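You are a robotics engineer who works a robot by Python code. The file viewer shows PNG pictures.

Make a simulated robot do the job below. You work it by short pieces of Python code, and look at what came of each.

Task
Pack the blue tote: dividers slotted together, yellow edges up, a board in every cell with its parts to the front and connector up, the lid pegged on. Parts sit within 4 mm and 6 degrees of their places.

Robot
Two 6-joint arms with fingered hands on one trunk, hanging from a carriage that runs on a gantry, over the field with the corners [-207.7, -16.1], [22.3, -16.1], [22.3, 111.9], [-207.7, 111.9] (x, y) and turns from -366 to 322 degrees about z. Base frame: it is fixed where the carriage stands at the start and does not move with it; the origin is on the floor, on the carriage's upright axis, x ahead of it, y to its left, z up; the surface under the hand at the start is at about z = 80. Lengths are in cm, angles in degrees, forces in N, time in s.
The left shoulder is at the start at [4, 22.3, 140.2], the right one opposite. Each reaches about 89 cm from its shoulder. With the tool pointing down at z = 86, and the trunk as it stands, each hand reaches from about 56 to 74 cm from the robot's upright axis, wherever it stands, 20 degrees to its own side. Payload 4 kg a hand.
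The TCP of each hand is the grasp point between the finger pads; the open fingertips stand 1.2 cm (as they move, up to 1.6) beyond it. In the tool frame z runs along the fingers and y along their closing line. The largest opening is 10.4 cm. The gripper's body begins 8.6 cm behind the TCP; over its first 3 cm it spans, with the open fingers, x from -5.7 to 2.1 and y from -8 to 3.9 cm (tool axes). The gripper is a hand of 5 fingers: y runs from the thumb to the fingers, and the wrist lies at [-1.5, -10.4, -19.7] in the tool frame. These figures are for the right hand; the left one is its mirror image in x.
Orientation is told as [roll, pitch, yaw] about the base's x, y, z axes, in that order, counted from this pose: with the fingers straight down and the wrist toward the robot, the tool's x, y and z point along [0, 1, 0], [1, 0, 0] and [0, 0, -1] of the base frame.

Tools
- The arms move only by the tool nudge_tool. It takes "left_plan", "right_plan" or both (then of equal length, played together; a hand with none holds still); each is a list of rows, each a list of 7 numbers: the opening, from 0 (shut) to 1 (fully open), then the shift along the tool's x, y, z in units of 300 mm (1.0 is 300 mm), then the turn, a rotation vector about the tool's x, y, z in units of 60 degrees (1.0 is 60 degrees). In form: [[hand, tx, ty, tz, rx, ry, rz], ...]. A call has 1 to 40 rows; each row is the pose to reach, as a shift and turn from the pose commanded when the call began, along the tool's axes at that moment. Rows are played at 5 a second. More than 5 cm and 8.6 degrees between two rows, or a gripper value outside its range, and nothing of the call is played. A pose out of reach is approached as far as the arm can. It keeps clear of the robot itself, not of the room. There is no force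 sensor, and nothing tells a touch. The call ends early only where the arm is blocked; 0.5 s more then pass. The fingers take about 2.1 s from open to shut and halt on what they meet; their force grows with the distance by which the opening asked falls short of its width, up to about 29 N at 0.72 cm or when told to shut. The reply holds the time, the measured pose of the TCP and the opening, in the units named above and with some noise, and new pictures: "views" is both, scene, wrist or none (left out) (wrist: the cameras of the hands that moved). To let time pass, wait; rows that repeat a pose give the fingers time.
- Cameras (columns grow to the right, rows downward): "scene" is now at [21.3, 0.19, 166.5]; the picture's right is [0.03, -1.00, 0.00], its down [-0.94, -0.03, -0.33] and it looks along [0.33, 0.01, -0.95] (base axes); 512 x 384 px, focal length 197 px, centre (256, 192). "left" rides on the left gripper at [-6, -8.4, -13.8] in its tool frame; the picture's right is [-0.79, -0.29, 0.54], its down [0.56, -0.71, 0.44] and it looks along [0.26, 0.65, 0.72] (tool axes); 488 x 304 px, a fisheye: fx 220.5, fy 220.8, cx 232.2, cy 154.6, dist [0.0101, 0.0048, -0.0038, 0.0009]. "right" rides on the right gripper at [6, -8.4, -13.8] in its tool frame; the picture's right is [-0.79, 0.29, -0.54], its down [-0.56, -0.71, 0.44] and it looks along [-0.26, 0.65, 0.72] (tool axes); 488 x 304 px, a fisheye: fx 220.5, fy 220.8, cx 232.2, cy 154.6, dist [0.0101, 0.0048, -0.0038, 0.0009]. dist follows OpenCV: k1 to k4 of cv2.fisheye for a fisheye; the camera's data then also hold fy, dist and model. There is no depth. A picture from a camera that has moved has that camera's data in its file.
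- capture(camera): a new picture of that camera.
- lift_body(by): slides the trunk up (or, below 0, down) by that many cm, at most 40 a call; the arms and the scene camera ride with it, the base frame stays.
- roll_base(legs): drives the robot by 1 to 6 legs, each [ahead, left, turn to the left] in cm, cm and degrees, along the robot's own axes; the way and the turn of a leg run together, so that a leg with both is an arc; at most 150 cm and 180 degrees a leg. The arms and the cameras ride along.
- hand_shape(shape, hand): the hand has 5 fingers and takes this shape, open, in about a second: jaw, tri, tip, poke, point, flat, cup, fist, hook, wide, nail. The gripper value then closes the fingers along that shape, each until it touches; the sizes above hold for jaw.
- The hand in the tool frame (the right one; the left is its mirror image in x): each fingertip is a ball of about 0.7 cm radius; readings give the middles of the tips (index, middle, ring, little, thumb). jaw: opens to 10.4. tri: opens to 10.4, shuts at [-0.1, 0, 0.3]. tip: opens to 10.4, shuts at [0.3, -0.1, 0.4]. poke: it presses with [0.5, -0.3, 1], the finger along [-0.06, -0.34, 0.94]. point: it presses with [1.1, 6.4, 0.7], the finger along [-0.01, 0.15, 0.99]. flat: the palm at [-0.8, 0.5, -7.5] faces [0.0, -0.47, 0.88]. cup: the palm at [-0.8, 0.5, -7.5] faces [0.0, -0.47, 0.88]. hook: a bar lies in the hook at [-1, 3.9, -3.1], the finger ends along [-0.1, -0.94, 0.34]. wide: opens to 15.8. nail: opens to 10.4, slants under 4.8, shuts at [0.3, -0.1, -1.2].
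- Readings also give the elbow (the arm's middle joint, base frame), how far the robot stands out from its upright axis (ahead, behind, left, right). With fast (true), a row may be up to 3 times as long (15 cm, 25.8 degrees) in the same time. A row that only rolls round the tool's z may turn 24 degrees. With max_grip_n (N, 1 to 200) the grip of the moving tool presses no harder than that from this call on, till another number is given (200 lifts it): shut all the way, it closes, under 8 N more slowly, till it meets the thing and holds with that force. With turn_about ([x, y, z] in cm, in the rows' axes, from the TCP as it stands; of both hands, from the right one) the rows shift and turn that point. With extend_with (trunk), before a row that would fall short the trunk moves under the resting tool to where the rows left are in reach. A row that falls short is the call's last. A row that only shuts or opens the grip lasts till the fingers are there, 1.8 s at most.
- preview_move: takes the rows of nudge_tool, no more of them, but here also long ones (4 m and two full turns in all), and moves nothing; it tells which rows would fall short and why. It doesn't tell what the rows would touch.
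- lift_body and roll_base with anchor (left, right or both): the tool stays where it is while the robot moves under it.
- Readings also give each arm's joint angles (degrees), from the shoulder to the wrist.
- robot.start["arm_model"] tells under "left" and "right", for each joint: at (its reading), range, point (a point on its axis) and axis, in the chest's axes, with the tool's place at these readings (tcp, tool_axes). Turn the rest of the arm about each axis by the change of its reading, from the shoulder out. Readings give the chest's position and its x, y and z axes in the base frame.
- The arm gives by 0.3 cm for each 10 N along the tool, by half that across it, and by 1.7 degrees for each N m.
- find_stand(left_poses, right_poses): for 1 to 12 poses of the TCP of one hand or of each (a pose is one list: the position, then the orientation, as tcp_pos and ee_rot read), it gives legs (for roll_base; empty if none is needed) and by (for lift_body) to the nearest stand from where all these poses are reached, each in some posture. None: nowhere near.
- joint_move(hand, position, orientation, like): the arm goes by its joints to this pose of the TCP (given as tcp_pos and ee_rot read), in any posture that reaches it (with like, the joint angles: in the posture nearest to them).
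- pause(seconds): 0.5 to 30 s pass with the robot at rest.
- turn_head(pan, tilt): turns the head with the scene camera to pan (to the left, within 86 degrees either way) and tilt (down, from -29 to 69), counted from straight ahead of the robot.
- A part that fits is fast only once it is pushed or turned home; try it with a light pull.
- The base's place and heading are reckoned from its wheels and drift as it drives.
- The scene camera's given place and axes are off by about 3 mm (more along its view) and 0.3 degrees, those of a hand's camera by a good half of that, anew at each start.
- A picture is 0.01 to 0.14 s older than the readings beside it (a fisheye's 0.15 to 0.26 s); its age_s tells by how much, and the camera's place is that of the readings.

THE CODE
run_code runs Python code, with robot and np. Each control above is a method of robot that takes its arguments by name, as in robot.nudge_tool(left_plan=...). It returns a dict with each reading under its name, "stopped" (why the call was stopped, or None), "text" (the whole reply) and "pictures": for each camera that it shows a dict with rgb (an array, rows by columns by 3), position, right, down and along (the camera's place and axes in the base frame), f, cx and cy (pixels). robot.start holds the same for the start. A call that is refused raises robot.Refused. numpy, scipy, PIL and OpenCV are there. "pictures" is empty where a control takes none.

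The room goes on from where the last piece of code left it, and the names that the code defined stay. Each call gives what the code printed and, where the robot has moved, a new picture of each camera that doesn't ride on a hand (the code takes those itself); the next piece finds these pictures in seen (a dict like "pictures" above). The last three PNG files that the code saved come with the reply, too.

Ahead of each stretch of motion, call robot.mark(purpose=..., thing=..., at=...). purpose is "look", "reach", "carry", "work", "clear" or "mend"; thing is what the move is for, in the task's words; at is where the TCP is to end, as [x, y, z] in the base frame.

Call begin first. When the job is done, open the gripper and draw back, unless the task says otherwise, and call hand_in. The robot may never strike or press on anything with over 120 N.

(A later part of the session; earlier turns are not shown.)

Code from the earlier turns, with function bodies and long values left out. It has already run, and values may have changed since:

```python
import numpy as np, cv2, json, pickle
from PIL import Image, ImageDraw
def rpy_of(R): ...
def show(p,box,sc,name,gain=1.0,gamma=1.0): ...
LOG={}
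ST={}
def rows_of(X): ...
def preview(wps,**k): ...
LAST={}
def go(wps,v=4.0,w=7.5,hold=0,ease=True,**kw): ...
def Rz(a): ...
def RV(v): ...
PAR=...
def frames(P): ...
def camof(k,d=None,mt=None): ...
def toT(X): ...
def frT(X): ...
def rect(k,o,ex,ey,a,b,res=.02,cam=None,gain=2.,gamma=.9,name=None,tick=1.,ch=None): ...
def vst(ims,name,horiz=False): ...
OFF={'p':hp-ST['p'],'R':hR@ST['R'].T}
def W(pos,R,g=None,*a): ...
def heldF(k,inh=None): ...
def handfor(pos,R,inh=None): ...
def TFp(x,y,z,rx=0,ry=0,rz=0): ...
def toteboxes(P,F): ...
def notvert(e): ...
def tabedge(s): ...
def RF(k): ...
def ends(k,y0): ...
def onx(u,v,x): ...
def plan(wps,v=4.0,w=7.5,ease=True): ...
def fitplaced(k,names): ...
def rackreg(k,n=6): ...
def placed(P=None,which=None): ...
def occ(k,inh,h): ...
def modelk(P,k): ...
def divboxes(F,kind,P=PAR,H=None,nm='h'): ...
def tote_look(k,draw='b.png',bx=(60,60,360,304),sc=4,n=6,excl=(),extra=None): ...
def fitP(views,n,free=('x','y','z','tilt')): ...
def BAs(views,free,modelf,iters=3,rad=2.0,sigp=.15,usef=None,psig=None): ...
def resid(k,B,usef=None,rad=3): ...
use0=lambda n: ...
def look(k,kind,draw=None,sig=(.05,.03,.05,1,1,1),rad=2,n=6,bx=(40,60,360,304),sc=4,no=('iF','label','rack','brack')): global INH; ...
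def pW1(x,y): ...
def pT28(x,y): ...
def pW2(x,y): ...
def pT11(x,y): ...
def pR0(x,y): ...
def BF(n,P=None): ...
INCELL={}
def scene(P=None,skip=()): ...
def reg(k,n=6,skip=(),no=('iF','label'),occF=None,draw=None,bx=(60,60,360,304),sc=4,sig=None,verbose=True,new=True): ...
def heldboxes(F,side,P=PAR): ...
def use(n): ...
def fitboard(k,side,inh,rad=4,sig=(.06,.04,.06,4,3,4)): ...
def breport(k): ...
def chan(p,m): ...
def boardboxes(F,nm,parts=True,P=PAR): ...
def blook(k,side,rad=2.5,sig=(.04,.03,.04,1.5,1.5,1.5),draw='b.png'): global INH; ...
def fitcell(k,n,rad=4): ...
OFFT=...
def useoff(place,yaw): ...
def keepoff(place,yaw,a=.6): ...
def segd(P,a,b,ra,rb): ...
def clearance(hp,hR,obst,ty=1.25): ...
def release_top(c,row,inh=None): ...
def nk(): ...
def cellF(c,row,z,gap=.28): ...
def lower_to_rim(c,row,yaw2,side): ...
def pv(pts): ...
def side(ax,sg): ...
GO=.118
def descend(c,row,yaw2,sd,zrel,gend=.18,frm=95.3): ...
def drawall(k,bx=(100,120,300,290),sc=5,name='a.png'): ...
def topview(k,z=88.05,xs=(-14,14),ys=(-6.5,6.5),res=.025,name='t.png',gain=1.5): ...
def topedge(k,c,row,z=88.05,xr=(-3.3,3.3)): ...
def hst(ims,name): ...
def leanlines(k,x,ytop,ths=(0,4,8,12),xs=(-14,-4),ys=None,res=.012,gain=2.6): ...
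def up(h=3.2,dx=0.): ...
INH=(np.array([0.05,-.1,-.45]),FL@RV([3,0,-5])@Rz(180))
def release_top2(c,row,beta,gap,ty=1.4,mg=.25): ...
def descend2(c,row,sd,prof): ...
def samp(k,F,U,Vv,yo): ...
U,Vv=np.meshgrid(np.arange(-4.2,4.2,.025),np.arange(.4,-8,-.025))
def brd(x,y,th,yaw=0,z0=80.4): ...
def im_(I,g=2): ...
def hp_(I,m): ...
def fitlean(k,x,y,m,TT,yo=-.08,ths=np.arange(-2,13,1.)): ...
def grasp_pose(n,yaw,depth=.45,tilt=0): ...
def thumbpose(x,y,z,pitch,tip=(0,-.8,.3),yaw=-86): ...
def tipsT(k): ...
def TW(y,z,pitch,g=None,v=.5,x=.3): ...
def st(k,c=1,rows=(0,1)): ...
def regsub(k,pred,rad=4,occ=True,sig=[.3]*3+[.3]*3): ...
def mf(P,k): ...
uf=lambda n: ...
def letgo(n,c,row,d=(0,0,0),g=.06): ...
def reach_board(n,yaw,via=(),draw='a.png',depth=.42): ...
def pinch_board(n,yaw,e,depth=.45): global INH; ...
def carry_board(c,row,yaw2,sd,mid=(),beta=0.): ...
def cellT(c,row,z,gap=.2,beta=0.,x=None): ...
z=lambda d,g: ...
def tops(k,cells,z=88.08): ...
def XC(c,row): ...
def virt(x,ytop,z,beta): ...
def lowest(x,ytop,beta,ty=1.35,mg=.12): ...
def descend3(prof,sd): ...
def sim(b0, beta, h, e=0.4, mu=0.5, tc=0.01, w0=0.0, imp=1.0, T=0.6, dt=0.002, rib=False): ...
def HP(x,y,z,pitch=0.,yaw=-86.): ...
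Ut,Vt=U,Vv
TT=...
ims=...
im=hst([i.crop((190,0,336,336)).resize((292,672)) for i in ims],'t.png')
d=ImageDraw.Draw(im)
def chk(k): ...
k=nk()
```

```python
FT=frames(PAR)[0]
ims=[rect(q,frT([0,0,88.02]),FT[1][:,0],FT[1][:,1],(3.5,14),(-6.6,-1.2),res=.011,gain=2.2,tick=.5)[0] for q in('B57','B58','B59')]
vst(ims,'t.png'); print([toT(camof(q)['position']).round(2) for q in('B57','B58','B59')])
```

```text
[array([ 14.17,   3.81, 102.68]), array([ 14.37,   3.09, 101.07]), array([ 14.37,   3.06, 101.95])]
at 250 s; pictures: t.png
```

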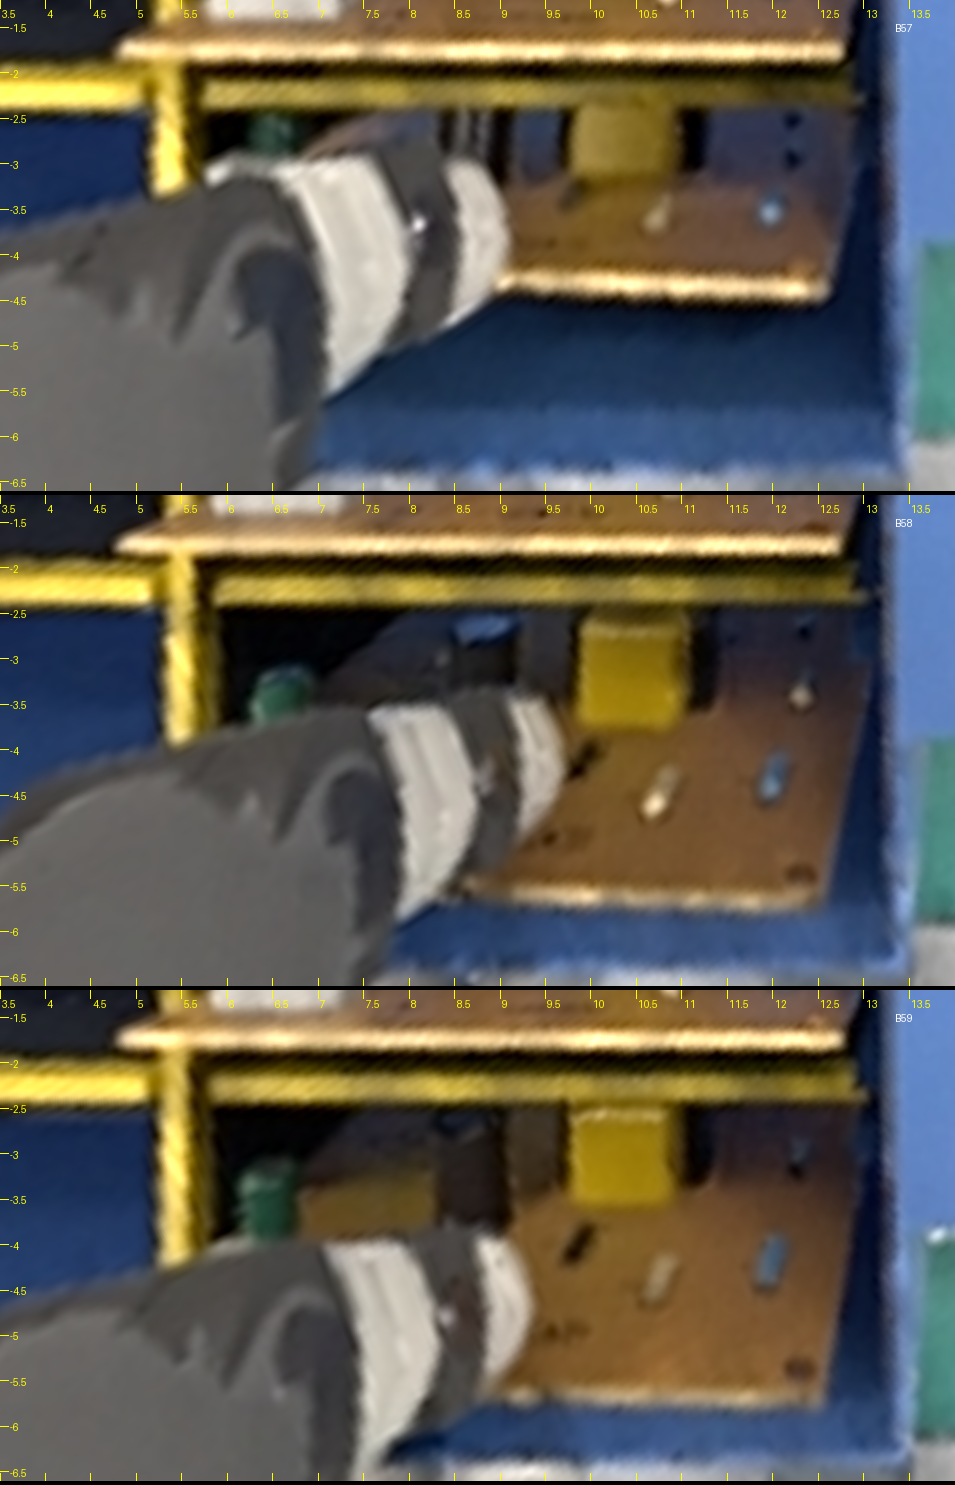

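```python
r=go([(ST['p'].copy(),ST['R'],.25)],hold=2)
k=nk(); reg(k); print(LOG[k]['tips'][[0,1,4]].tolist(),tipsT(k).round(2).tolist())
ims=[rect(q,frT([0,0,88.02]),FT[1][:,0],FT[1][:,1],(3.5,14),(-6.6,-1.2),res=.011,gain=2.2,tick=.5)[0] for q in('B59',k)]
vst(ims,'t.png'); print(toT(camof(k)['position']).round(2))
```

```text
t 252.2 rows 3 stopped None | at [47.63 -6.07 88.45] [  0.27  -0.92 -87.99] err [ 0.05 -0.45 -0.08] [-0.34 -0.55  0.08] gap 2.47 chest 150.05
B60 n 437 med 0.20 hand [47.66 -5.89 88.39] [  0.14  -1.14 -88.01] | minus cmd [ 0.08 -0.26 -0.13] [-0.57 -0.43  0.07]
[[0.68, 2.1, 0.41], [-0.97, 2.0, 0.4], [-0.03, -2.08, 0.3]] [[9.41, -7.82, 88.02], [7.76, -7.78, 88.03], [8.55, -3.66, 88.05]]
[ 14.37   3.09 102.04]
at 252 s; pictures: scene, t.png
```

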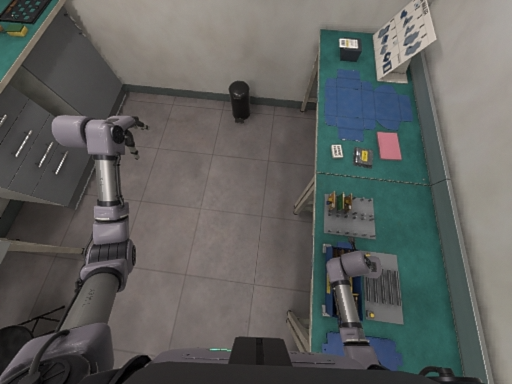

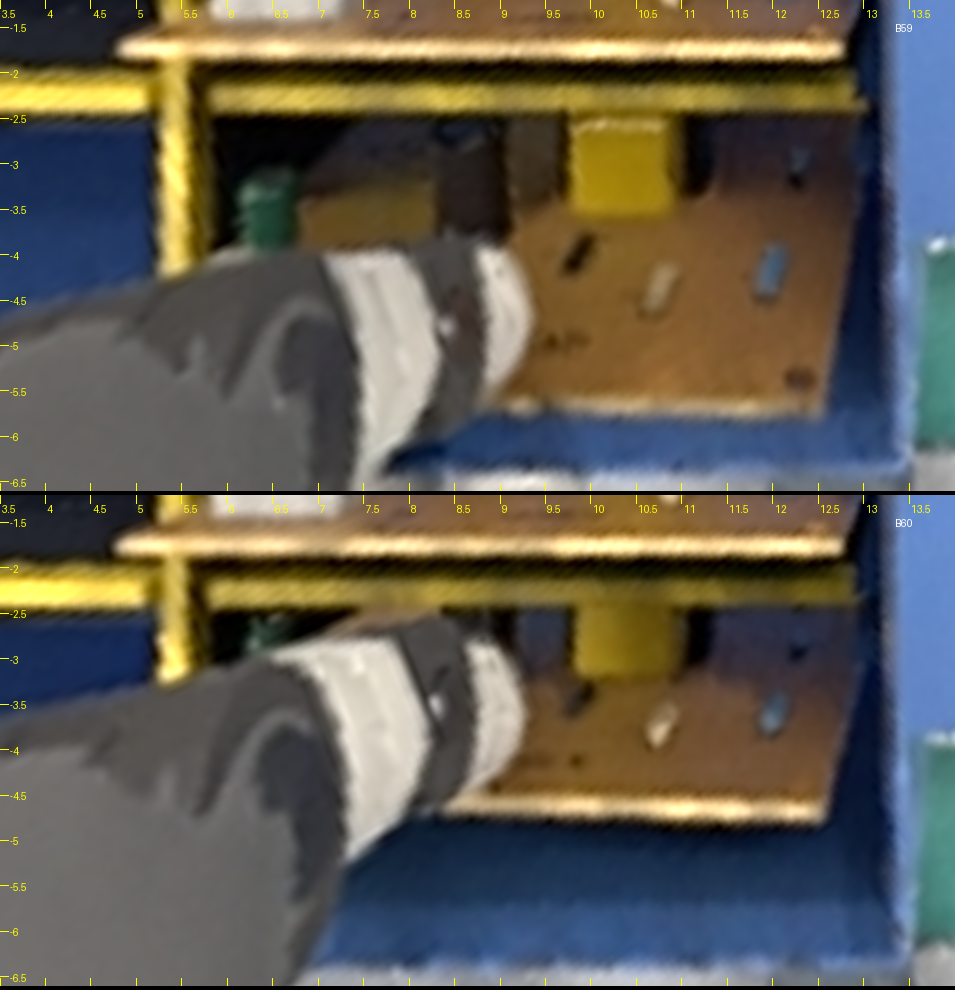

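```python
INCELL['f5']=(np.array([8.66,-4.57,88.1]),Rz(-1.8)@RV([-1.5,0,0]))
robot.mark(purpose='clear',thing='board',at=list(map(float,ST['p']+[0,0,4])))
OFFT['rack',-90]=np.array([0.,-.25,0.])
via=[(ST['p']+[0,0,1.7],ST['R'],None,1.7),(ST['p']+[2.5,.2,4.],ST['R'],GO,3.)]
e=reach_board('f3',-90,via=via,depth=.45)
```

```text
t 255.1 rows 14 stopped None | at [74.01 -3.79 87.79] [  0.55   0.26 -87.03] err [ 0.11 -0.46 -0.01] [-0.1  -0.63  0.09] gap 1.47 chest 150.05
B61 n 108 med 0.29 hand [73.73 -3.63 87.86] [  0.17  -0.07 -87.1 ] | minus cmd [-0.17 -0.3   0.06] [-0.45 -0.27  0.03]
board top in hand [ 0.18 -0.12 -0.39]
at 255 s; pictures: scene, a.png
```

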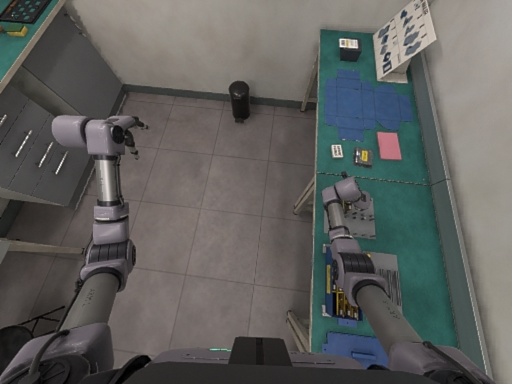

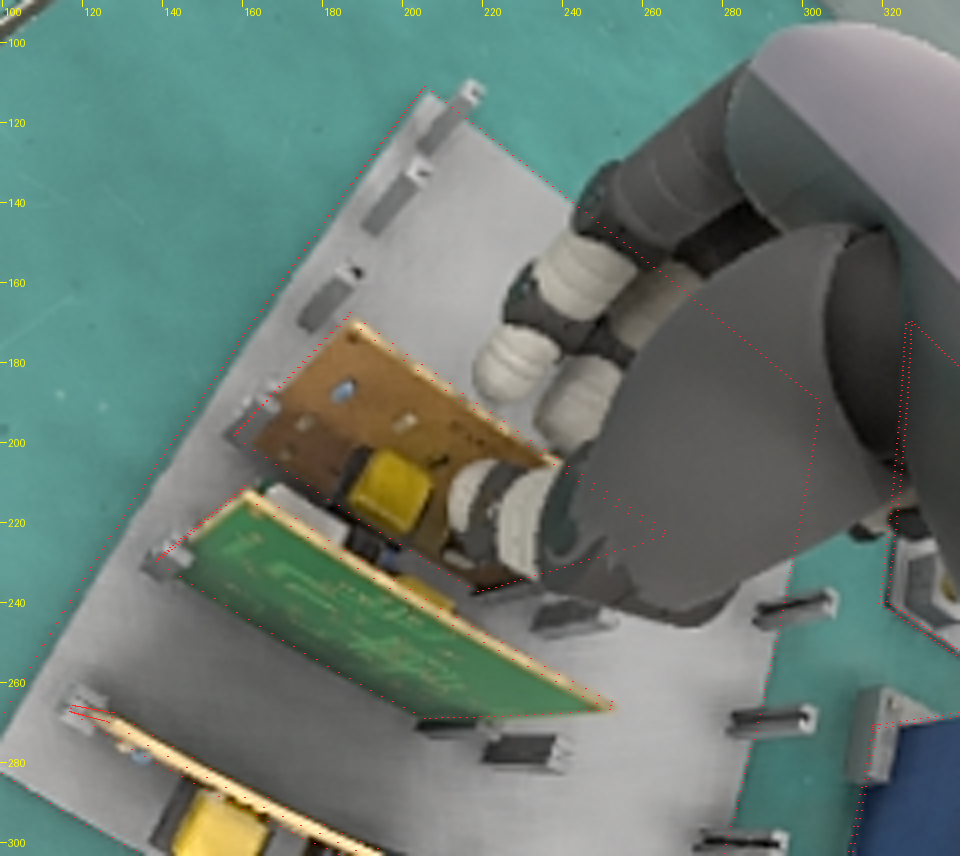

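```python
e[0]=.05; e[2]=-.35
SD=pinch_board('f3',-90,e,depth=.45); t_=np.array(LAST['r']['right_fingertips'])[[0,1,4]]; print(t_)
assert t_[1,1]-t_[2,1]>.7
k=carry_board(1,3,-90,SD,mid=[(ST['p']+[-4,-.6,9.9],ST['R'].copy(),None)])
tops(k,[(2,1),(2,2),(2,3),(1,0),(1,1),(0,1),(0,2),(0,3)])
```

```text
t 256.2 rows 3 stopped None | at [73.95 -3.69 87.89] [  0.52   0.19 -87.08] err [ 0.01 -0.43  0.19] [-0.17 -0.6   0.04] gap 0.0 chest 150.05
[[ 0.58  0.52  0.4 ]
 [-1.02  0.52  0.46]
 [-0.01 -0.87  0.24]]
t 259.9 rows 17 stopped None | at [38.93 -5.24 96.63] [ -0.13  -3.14 -85.05] err [-0.01 -0.16 -0.2 ] [-0.37 -0.28 -0.01] gap 0.05 chest 150.05
B62 n 629 med 0.13 hand [38.94 -5.25 96.79] [ -0.35  -3.29 -85.1 ] | minus cmd [-0.   -0.17 -0.04] [-0.54 -0.07 -0.07]
held: n 44 med 0.12 d [ 0.03  0.02 -0.03  1.49  1.83 -1.75] +- [0.02 0.03 0.04 0.23 0.33 0.37]
top [ 0.07 -4.99 97.21]  bot+ [ 3.67 -4.92 89.42]  bot- [-4.06 -4.69 89.7 ]  rot [ 1.34  2.05 -1.72]
inh [ 0.15 -0.07 -0.42] [ 4.65  2.08 -6.52]
[(2, 1, 14, 1.09, 'lean -0.5'), (2, 2, 14, -1.73, 'lean 0.9'), (2, 3, 15, -4.57, 'lean 2.3'), (1, 0, 10, 4.06, 'lean 1.4'), (1, 1, 16, 1.46, 'lean 5.1'), (0, 2, 16, -1.64, 'lean 2.3'), (0, 3, 14, -4.11, 'lean 9.4')] camera [  5.3   4.5 110.1]
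at 260 s; pictures: scene, b.png
```

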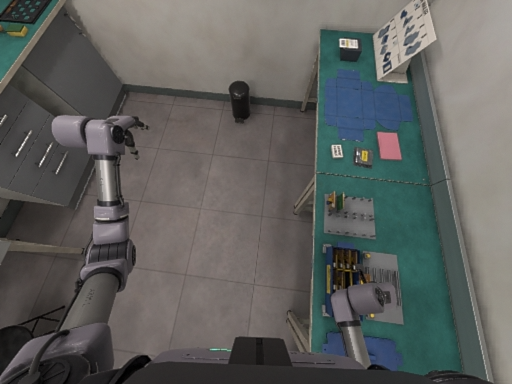

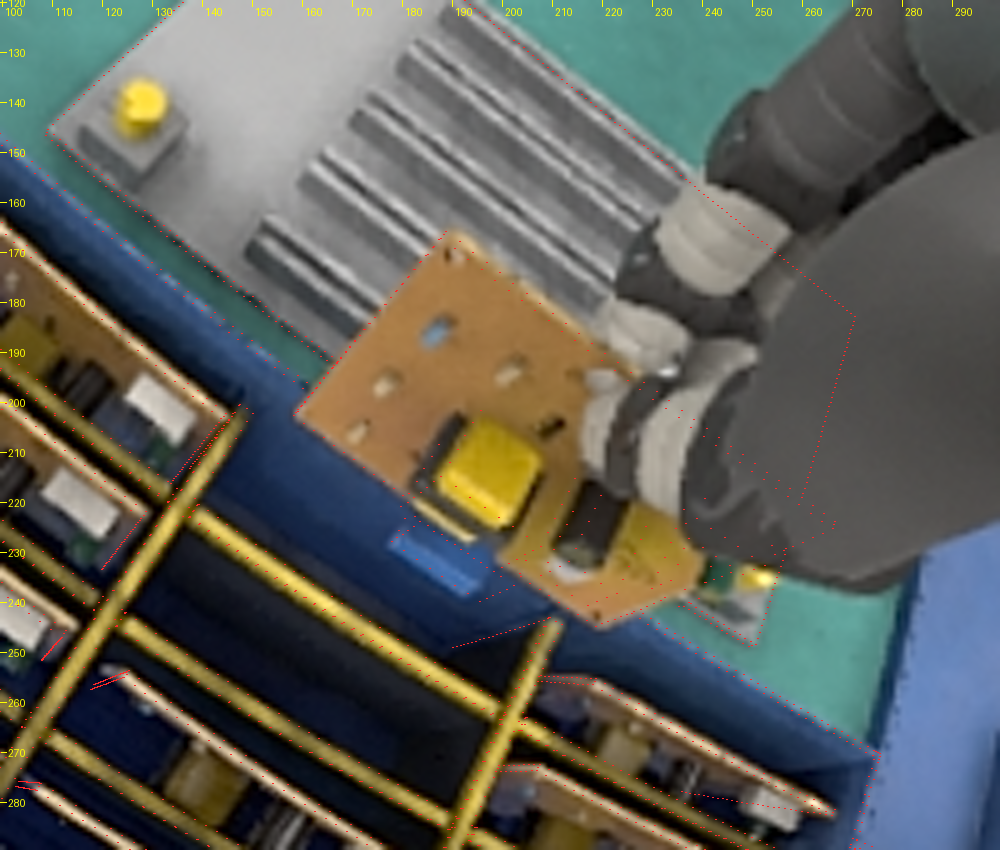

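```python
keepoff('tote',-90,.35); useoff('tote',-90); print(OFF['p'])
def piv(x,yp,zp,beta,v): return (x,yp-.75*np.sin(np.radians(beta)),zp+.75*np.cos(np.radians(beta)),beta,v)
for zp in(89.7,89.8,89.9):
    hp,hR=handfor(*virt(*piv(.12,-4.77,zp,20,1)[:4])); print(zp,[round(float(clearance(hp,hR,[frT([0,-y,88.7]) for y in(5.8,5.97)],ty=t)),2) for t in(.55,.8,1.05,1.3)],rpy_of(hR))
prof=[(.05,-4.9,96.5,0,.6),(.05,-4.92,94.4,0,.9),(.1,-5.05,92,0,1.),piv(.12,-5.05,89.95,0,.9),piv(.12,-4.9,89.85,8,.5),piv(.12,-4.77,89.85,20,.5)]
wps=[W(*handfor(*virt(*q[:4])),None,q[4]) for q in prof]; preview(wps,w=5,ease=False)
```

```text
[ 0.05 -0.16 -0.07]
89.7 [0.14, 0.01, -0.06, -0.1] [  3.85  15.01 -83.28]
89.8 [0.24, 0.11, 0.04, -0.0] [  3.85  15.01 -83.28]
89.9 [0.33, 0.21, 0.14, 0.09] [  3.85  15.01 -83.28]
12 rows: every row is in reach
right fingertips at the last pose, as now bent (base frame): [[39.6, -5.6, 89.5], [38.0, -5.6, 89.6], [35.9, -6.8, 96.3], [34.3, -6.9, 96.7], [38.9, -4.6, 90.0]]
at 260 s; pictures: scene
```

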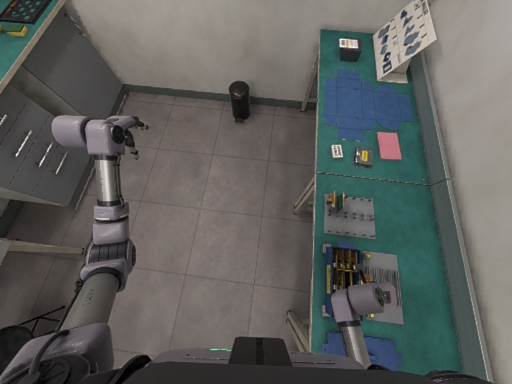

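```python
robot.mark(purpose='carry',thing='board',at=list(map(float,wps[-1][0])))
r=go(wps,w=5,hold=2,ease=False); assert not r['stopped']
k=nk(); reg(k,occF=heldF); print(LOG[k]['tips'][[0,1,4]].tolist(),tipsT(k).round(2).tolist())
kk=k; im=show(LOG[k],(120,120,300,290),5,'a.png',gain=1.8)
ims=[im_(samp('B62',heldF('B62'),U,Vv,.2),1.6)]+[im_(samp(k,(frT([.12,y,90.58]),FT[1]@RV([b,0,0])),U,Vv,.2),2.2) for y,b in((-4.77,0),(-4.82,3.5))]
im=hst(ims,'t.png'); d=ImageDraw.Draw(im)
for v in(0,-2,-4,-6): d.line([0,(.4-v)/.025,im.width,(.4-v)/.025],fill=(0,255,0))
im.save('t.png')
```

```text
t 263.0 rows 14 stopped None | at [38.89 -5.34 89.93] [  4.09  15.26 -83.18] err [-0.06 -0.35 -0.26] [-0.2  -0.4  -0.05] gap 0.0 chest 150.05
B63 n 706 med 0.12 hand [39.08 -5.05 90.08] [  4.08  15.18 -83.12] | minus cmd [ 0.14 -0.06 -0.12] [-0.28 -0.41  0.02]
[[0.58, 0.56, 0.25], [-1.0, 0.44, 0.32], [0.19, -0.67, 0.25]] [[0.73, -5.31, 89.73], [-0.85, -5.34, 89.58], [0.2, -4.17, 90.02]]
at 263 s; pictures: scene, a.png, t.png
```

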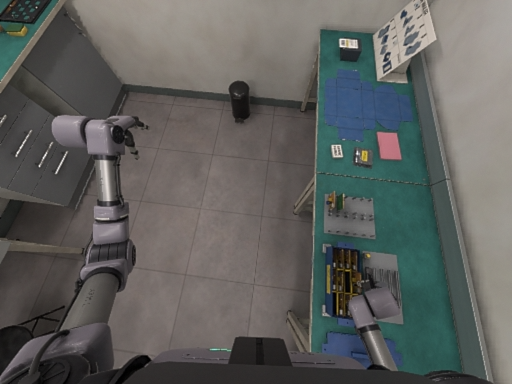

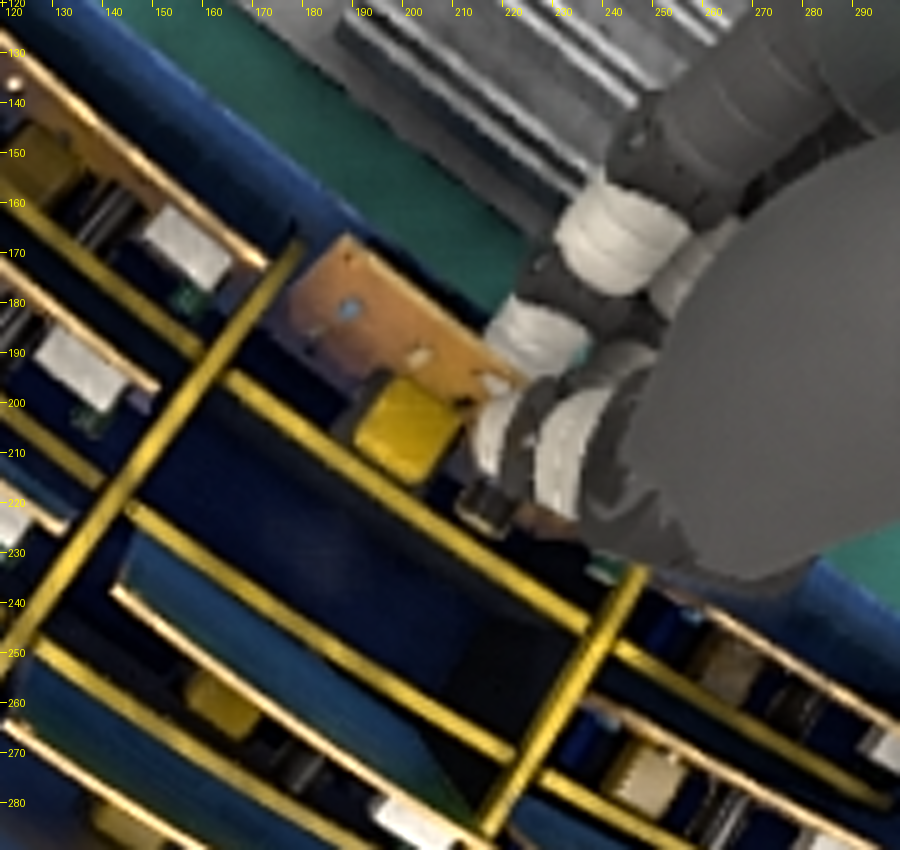

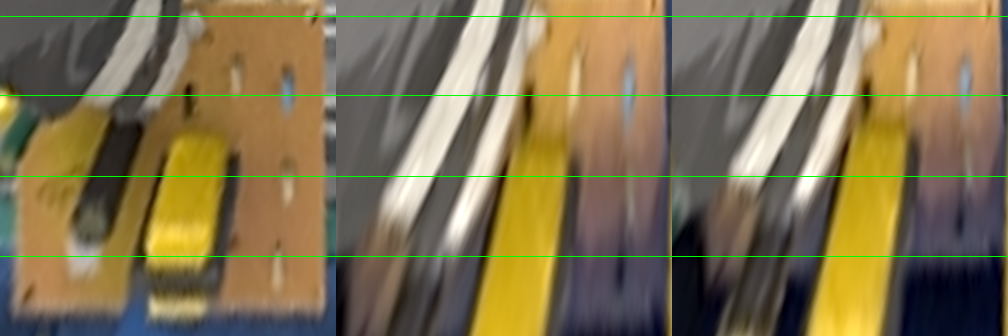

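```python
letgo('f3',1,3,g=.07); robot.pause(seconds=.5)
k=nk(); reg(k); print(tipsT(k).round(2).tolist())
tops(k,[(2,2),(2,3),(1,0),(1,1),(1,3),(0,2),(0,3)]); print(np.round(topedge(k,1,3,z=88.08).T,2)); print(np.round(topedge(k,1,1,z=88.08).T,2)); topview(k,z=88.08,xs=(-8,8),res=.014,ys=(-6.5,5))
```

```text
t 264.3 None gap 0.97
B64 n 772 med 0.14 hand [39.09 -5.04 90.08] [  4.08  15.33 -83.11] | minus cmd [ 0.14 -0.06 -0.11] [-0.13 -0.39  0.03]
[[0.81, -5.68, 89.58], [-0.81, -5.94, 89.44], [0.02, -3.83, 90.15]]
[(2, 2, 13, -1.72, 'lean 1.1'), (2, 3, 14, -4.57, 'lean 2.3'), (1, 0, 13, 4.08, 'lean 1.7'), (1, 1, 14, 1.45, 'lean 4.9'), (1, 3, 6, -4.11, 'lean 9.4'), (0, 2, 15, -1.64, 'lean 2.3'), (0, 3, 15, -4.11, 'lean 9.4')] camera [  4.6  -0.  106. ]
[[0.9  1.3  1.7  2.1  2.5  2.9 ]
 [0.74 0.74 0.74 0.72 0.74 0.74]]
[[-3.1  -1.9  -1.5  -1.1  -0.7  -0.3   0.1   0.5   0.9   1.3   1.7   2.1   2.5   2.9 ]
 [ 0.68  0.58  0.56  0.54  0.52  0.5   0.48  0.46  0.42  0.4   0.38  0.36  0.34  0.32]]
at 265 s; pictures: scene, t.png
```

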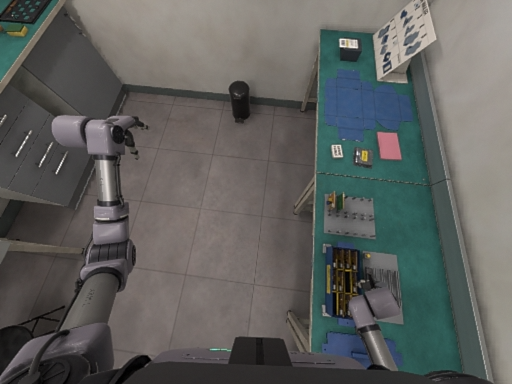

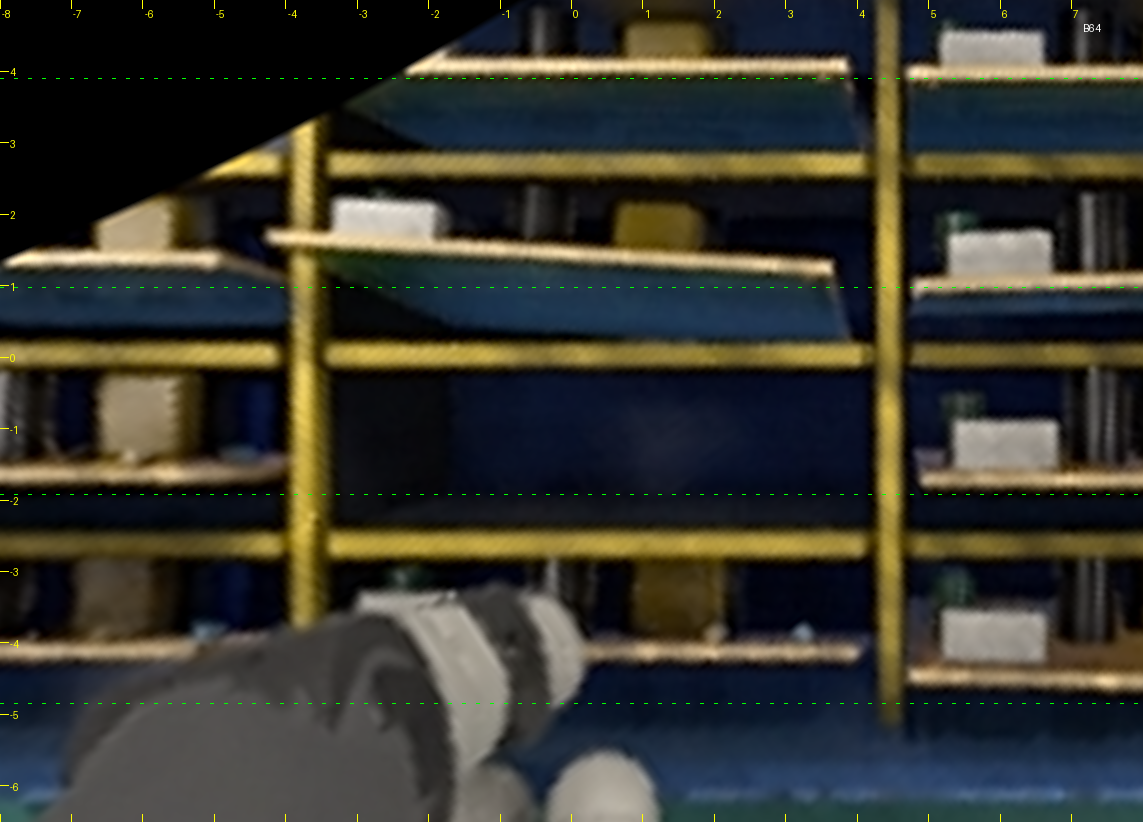

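```python
INCELL['f3']=(np.array([.08,-4.13,88.0]),RV([-9.4,0,0]))
OFF['p']=np.array([.1,-.2,-.06])
robot.mark(purpose='mend',thing='board',at=list(map(float,frT([.1,-5.7,87.8]))))
r=go([W(*HP(.1,-5.05,90.,6,-86),.2,.5),W(*HP(.1,-5.1,89.1,-1,-88),None,.6),W(*HP(.1,-5.15,88.3,-1,-88),None,.6),W(*HP(.1,-5.75,87.8,-1,-88),None,.5)],w=5,hold=0,ease=False)
r=go([(ST['p'].copy(),ST['R'],0.)],hold=1,max_grip_n=3)
k=nk(); reg(k); print(LOG[k]['tips'][[0,1,4]].tolist(),tipsT(k).round(2).tolist()); ka=k
r=go([(ST['p']+[0,0,.6],ST['R'],None,.2)],hold=2,ease=False)
k=nk(); reg(k); print(LOG[k]['tips'][[0,1,4]].tolist(),tipsT(k).round(2).tolist())
def cmp(ks,xs,name='t.png',ys=(-6.8,-1.6)):
    vst([rect(q,frT([0,0,88.02]),FT[1][:,0],FT[1][:,1],xs,ys,res=.011,gain=2.2,tick=.5)[0] for q in ks],name); print([toT(camof(q)['position']).round(2) for q in ks])
cmp([ka,k],(-5,5.5))
```

```text
t 266.7 rows 7 stopped None | at [38.98 -5.97 87.79] [  0.07  -1.04 -88.  ] err [-0.02 -0.28 -0.07] [-0.17 -0.5   0.03] gap 1.99 chest 150.05
t 268.2 rows 2 stopped None | at [39.06 -5.84 87.67] [ -0.05  -0.98 -87.99] err [ 0.06 -0.14 -0.19] [-0.12 -0.37  0.03] gap 0.0 chest 150.05
B65 n 745 med 0.26 hand [39.14 -5.87 87.85] [ -0.17  -1.21 -88.04] | minus cmd [ 0.14 -0.17 -0.01] [-0.34 -0.26 -0.01]
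[[0.59, 0.76, 0.48], [-1.01, 0.76, 0.41], [-0.01, -0.81, 0.37]] [[0.75, -6.47, 87.38], [-0.85, -6.52, 87.46], [0.1, -4.92, 87.46]]
t 269.3 rows 5 stopped None | at [39.06 -6.   88.24] [  0.01  -1.09 -88.13] err [ 0.05 -0.31 -0.22] [-0.21 -0.43 -0.09] gap 0.02 chest 150.05
B66 n 738 med 0.25 hand [39.12 -5.84 88.21] [ -0.19  -1.17 -88.06] | minus cmd [ 0.11 -0.14 -0.25] [-0.31 -0.24 -0.04]
[[0.59, 0.76, 0.48], [-1.01, 0.76, 0.41], [-0.01, -0.81, 0.37]] [[0.73, -6.44, 87.74], [-0.87, -6.49, 87.82], [0.08, -4.89, 87.82]]
[array([  5.93,   3.12, 101.45]), array([  5.92,   3.14, 101.82])]
at 269 s; pictures: scene, t.png
```

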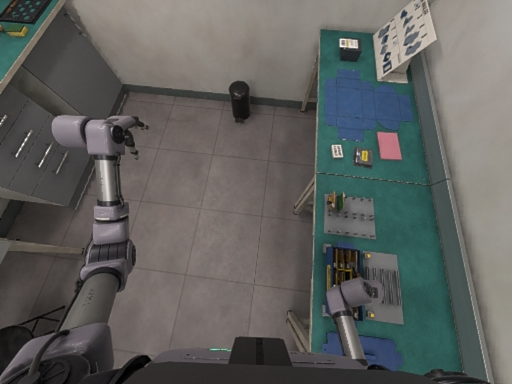

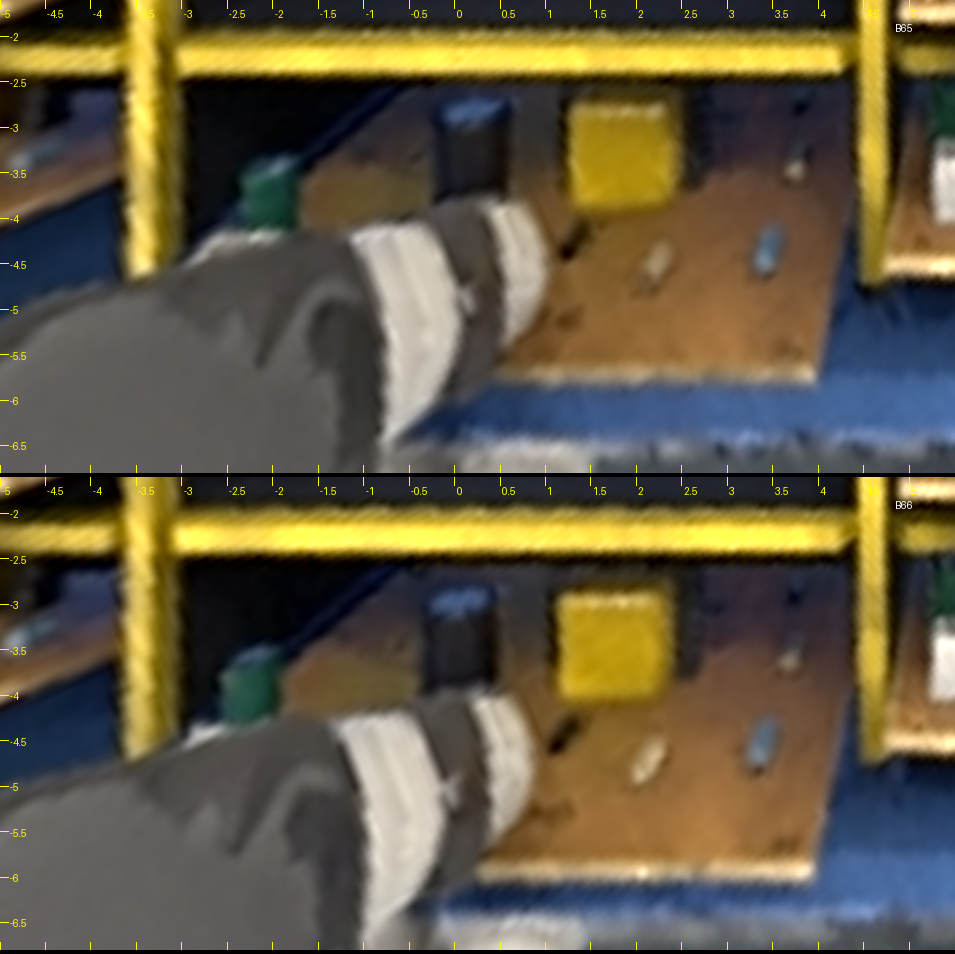

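```python
p0=ST['p'].copy(); z=lambda d,g: np.r_[p0+d,0,0,0,g]
X=np.array([z([0,0,0],.06),z([0,0,.13],.06),z([0,0,.13],0.),z([0,0,.13],0.)])
X=np.array([z([0,0,0],.06),z([0,0,.13],.06),z([0,0,.13],.06),z([0,0,.13],0.),z([0,0,.13],0.)])
r=robot.nudge_tool(right_plan=rows_of(X),views='none',max_grip_n=3.5); LAST['r']=r; ST['p']=X[-1,:3].copy(); ST['g']=0.; print(r['time'],r['stopped'])
k=nk(); reg(k); print(LOG[k]['tips'][[0,1,4]].tolist(),tipsT(k).round(2).tolist()); ka=k
r=go([(ST['p']+[0,-.05,.6],ST['R'],None,.2)],hold=2,ease=False)
k=nk(); reg(k); print(LOG[k]['tips'][[0,1,4]].tolist(),tipsT(k).round(2).tolist())
cmp([ka,k],(-5,5.5))
```

```text
271.7 None
B67 n 734 med 0.25 hand [39.13 -5.86 88.36] [ -0.2   -1.19 -88.05] | minus cmd [ 0.12 -0.17 -0.23] [-0.32 -0.22 -0.03]
[[0.59, 0.76, 0.48], [-1.01, 0.76, 0.41], [-0.01, -0.81, 0.37]] [[0.74, -6.47, 87.89], [-0.86, -6.52, 87.97], [0.08, -4.92, 87.97]]
t 272.9 rows 5 stopped None | at [39.05 -5.96 88.86] [  0.    -1.02 -87.98] err [ 0.04 -0.21 -0.33] [-0.15 -0.42  0.05] gap 0.0 chest 150.05
B68 n 727 med 0.22 hand [39.13 -5.89 88.99] [ -0.2   -1.19 -88.06] | minus cmd [ 0.12 -0.15 -0.2 ] [-0.32 -0.23 -0.03]
[[0.59, 0.76, 0.5], [-1.01, 0.76, 0.41], [-0.15, -0.68, 0.33]] [[0.73, -6.5, 88.5], [-0.86, -6.55, 88.59], [-0.05, -5.08, 88.64]]
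[array([  5.93,   3.12, 101.96]), array([  5.93,   3.09, 102.59])]
at 273 s; pictures: scene, t.png
```

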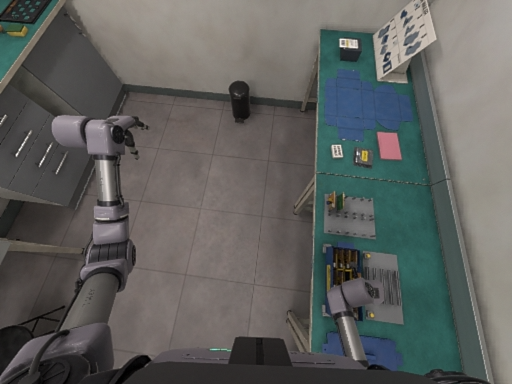

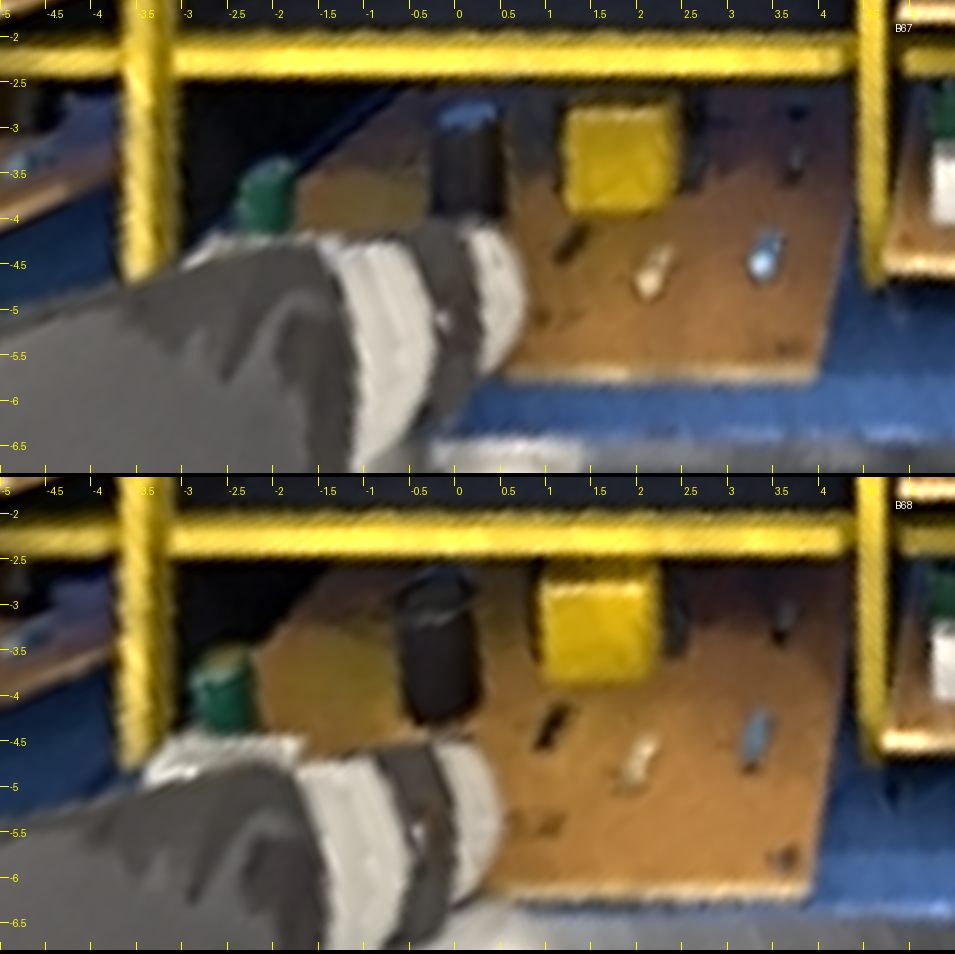

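```python
r=go([(ST['p']+[0,.03,-1.05],ST['R'],None,2.)],hold=2,ease=False)
k=nk(); reg(k); print(LOG[k]['tips'][[0,1,4]].tolist(),tipsT(k).round(2).tolist()); ka=k
r=go([(ST['p'].copy(),ST['R'],.25)],hold=2)
k=nk(); reg(k); print(tipsT(k).round(2).tolist())
cmp([ka,k],(-5,5.5)); print(np.round(topedge(k,1,3,z=88.08).T,2))
```

```text
t 273.6 rows 3 stopped None | at [38.99 -5.98 88.33] [  0.06  -1.12 -88.08] err [-0.02 -0.27  0.19] [-0.25 -0.49 -0.05] gap 0.0 chest 150.06
B69 n 733 med 0.25 hand [39.19 -5.89 88.25] [ -0.13  -1.33 -88.01] | minus cmd [ 0.18 -0.17  0.11] [-0.47 -0.3   0.01]
[[0.51, 0.72, 0.46], [-0.98, 0.77, 0.27], [-0.05, -0.78, 0.28]] [[0.71, -6.46, 87.8], [-0.77, -6.55, 88.0], [0.1, -4.97, 87.95]]
t 275.6 rows 3 stopped None | at [39.2  -5.98 87.9 ] [  0.06  -1.05 -88.03] err [ 0.19 -0.27 -0.24] [-0.17 -0.48  0.  ] gap 2.4 chest 150.05
B70 n 726 med 0.24 hand [39.15 -5.89 88.01] [ -0.2   -1.24 -88.05] | minus cmd [ 0.14 -0.17 -0.13] [-0.38 -0.23 -0.02]
[[0.93, -7.75, 87.66], [-0.75, -7.82, 87.73], [0.03, -3.64, 87.6]]
[array([  5.96,   3.13, 101.84]), array([  5.95,   3.1 , 101.61])]
[[0.1  0.9  1.3  1.7  2.1  2.5  2.9 ]
 [0.08 0.08 0.08 0.08 0.08 0.1  0.08]]
at 276 s; pictures: scene, t.png
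```

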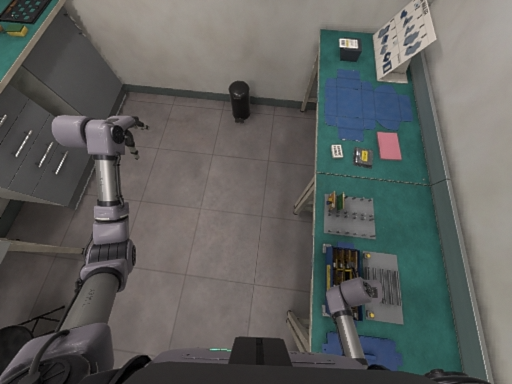

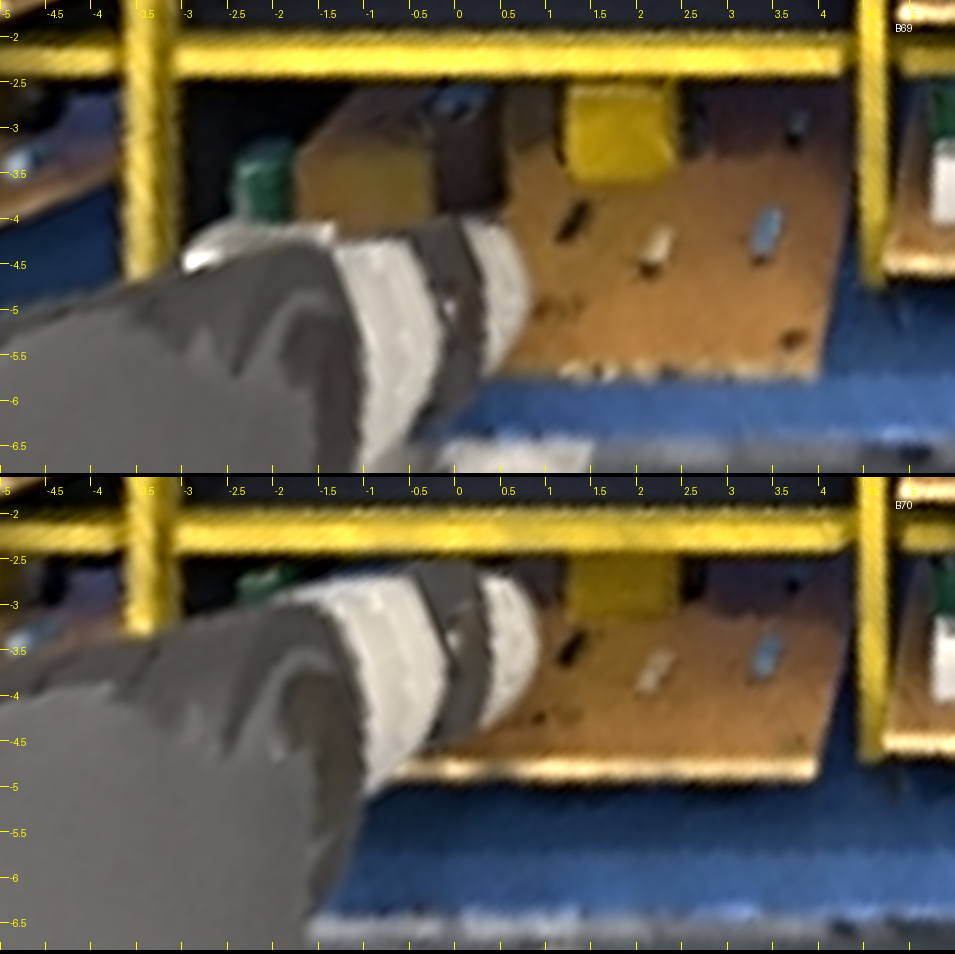

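```python
INCELL['f3']=(np.array([.08,-4.77,88.1]),RV([.6,0,0]))
OFF['p']=np.array([.13,-.17,-.1])
robot.mark(purpose='mend',thing='board',at=list(map(float,frT([-9.2,-5.75,88.25]))))
wps=[W(*HP(.0,-5.6,89.5,-1,-88),None,1.5),W(*HP(-4.5,-5.4,90.,-1,-88),None,3.),W(*HP(-9.1,-5.35,89.4,-1,-88),None,2.5),W(*HP(-9.2,-5.35,88.45,-1,-88),None,.7),W(*HP(-9.2,-5.75,88.22,-1,-88),None,.5)]
preview(wps,ease=False)
r=go(wps,ease=False)
r=go([(ST['p'].copy(),ST['R'],0.)],hold=1,max_grip_n=3.5)
k=nk(); reg(k); print(LOG[k]['tips'][[0,1,4]].tolist(),tipsT(k).round(2).tolist()); ka=k
cmp([k],(-14,-3.5))
```

```text
7 rows: every row is in reach
right fingertips at the last pose, as now bent (base frame): [[30.4, -8.0, 87.7], [28.7, -8.0, 87.7], [27.0, -5.3, 93.7], [25.4, -5.0, 94.3], [29.6, -3.9, 87.8]]
t 277.5 rows 7 stopped None | at [29.66 -6.06 88.14] [  0.05  -1.04 -87.99] err [-0.02 -0.34 -0.18] [-0.42 -0.31 -0.02] gap 2.42 chest 150.05
t 279.2 rows 2 stopped None | at [29.61 -6.13 88.26] [  0.01  -1.12 -88.04] err [-0.06 -0.41 -0.06] [-0.5  -0.28 -0.06] gap 0.01 chest 150.05
B71 n 790 med 0.27 hand [29.82 -5.96 88.22] [ -0.14  -1.23 -88.06] | minus cmd [ 0.15 -0.24 -0.1 ] [-0.62 -0.13 -0.09]
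[[0.64, 0.57, 0.45], [-0.97, 0.74, 0.3], [0.08, -0.9, 0.24]] [[-8.53, -6.38, 87.78], [-10.13, -6.6, 87.94], [-9.14, -4.93, 87.96]]
[array([ -3.39,   3.02, 101.82])]
at 279 s; pictures: scene, t.png
```

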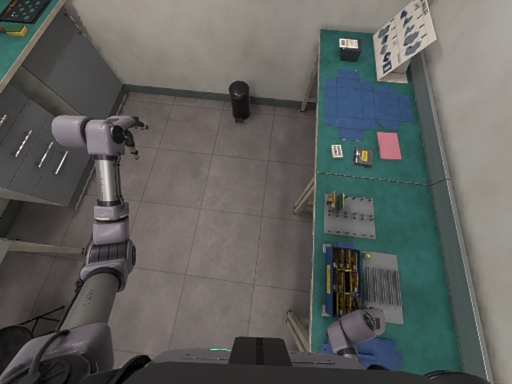

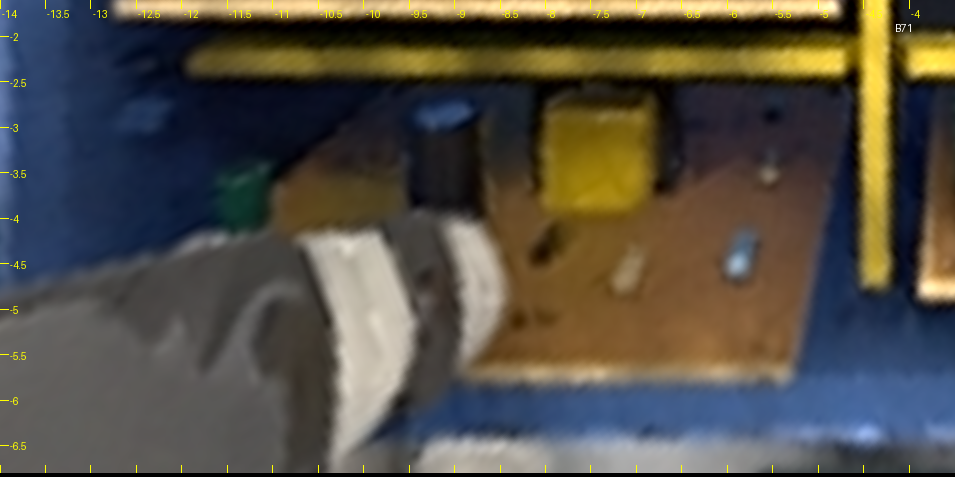

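```python
r=go([(ST['p']+[.27,-.05,.76],ST['R'],None,.22)],hold=2,ease=False)
k=nk(); reg(k); print(LOG[k]['tips'][[0,1,4]].tolist(),tipsT(k).round(2).tolist())
cmp([ka,k],(-14,-3.5))
```

```text
t 280.7 rows 6 stopped None | at [29.87 -5.99 88.91] [ -0.14  -1.08 -88.08] err [-0.08 -0.21 -0.17] [-0.47 -0.12 -0.11] gap 0.01 chest 150.05
B72 n 779 med 0.24 hand [30.03 -5.96 88.93] [ -0.18  -1.2  -88.07] | minus cmd [ 0.08 -0.19 -0.15] [-0.58 -0.09 -0.1 ]
[[0.62, 0.69, 0.4], [-1.02, 0.78, 0.42], [-0.15, -0.8, 0.35]] [[-8.33, -6.5, 88.54], [-9.97, -6.64, 88.53], [-9.15, -5.03, 88.56]]
[array([ -3.39,   3.02, 101.82]), array([ -3.17,   3.01, 102.54])]
at 281 s; pictures: scene, t.png
```

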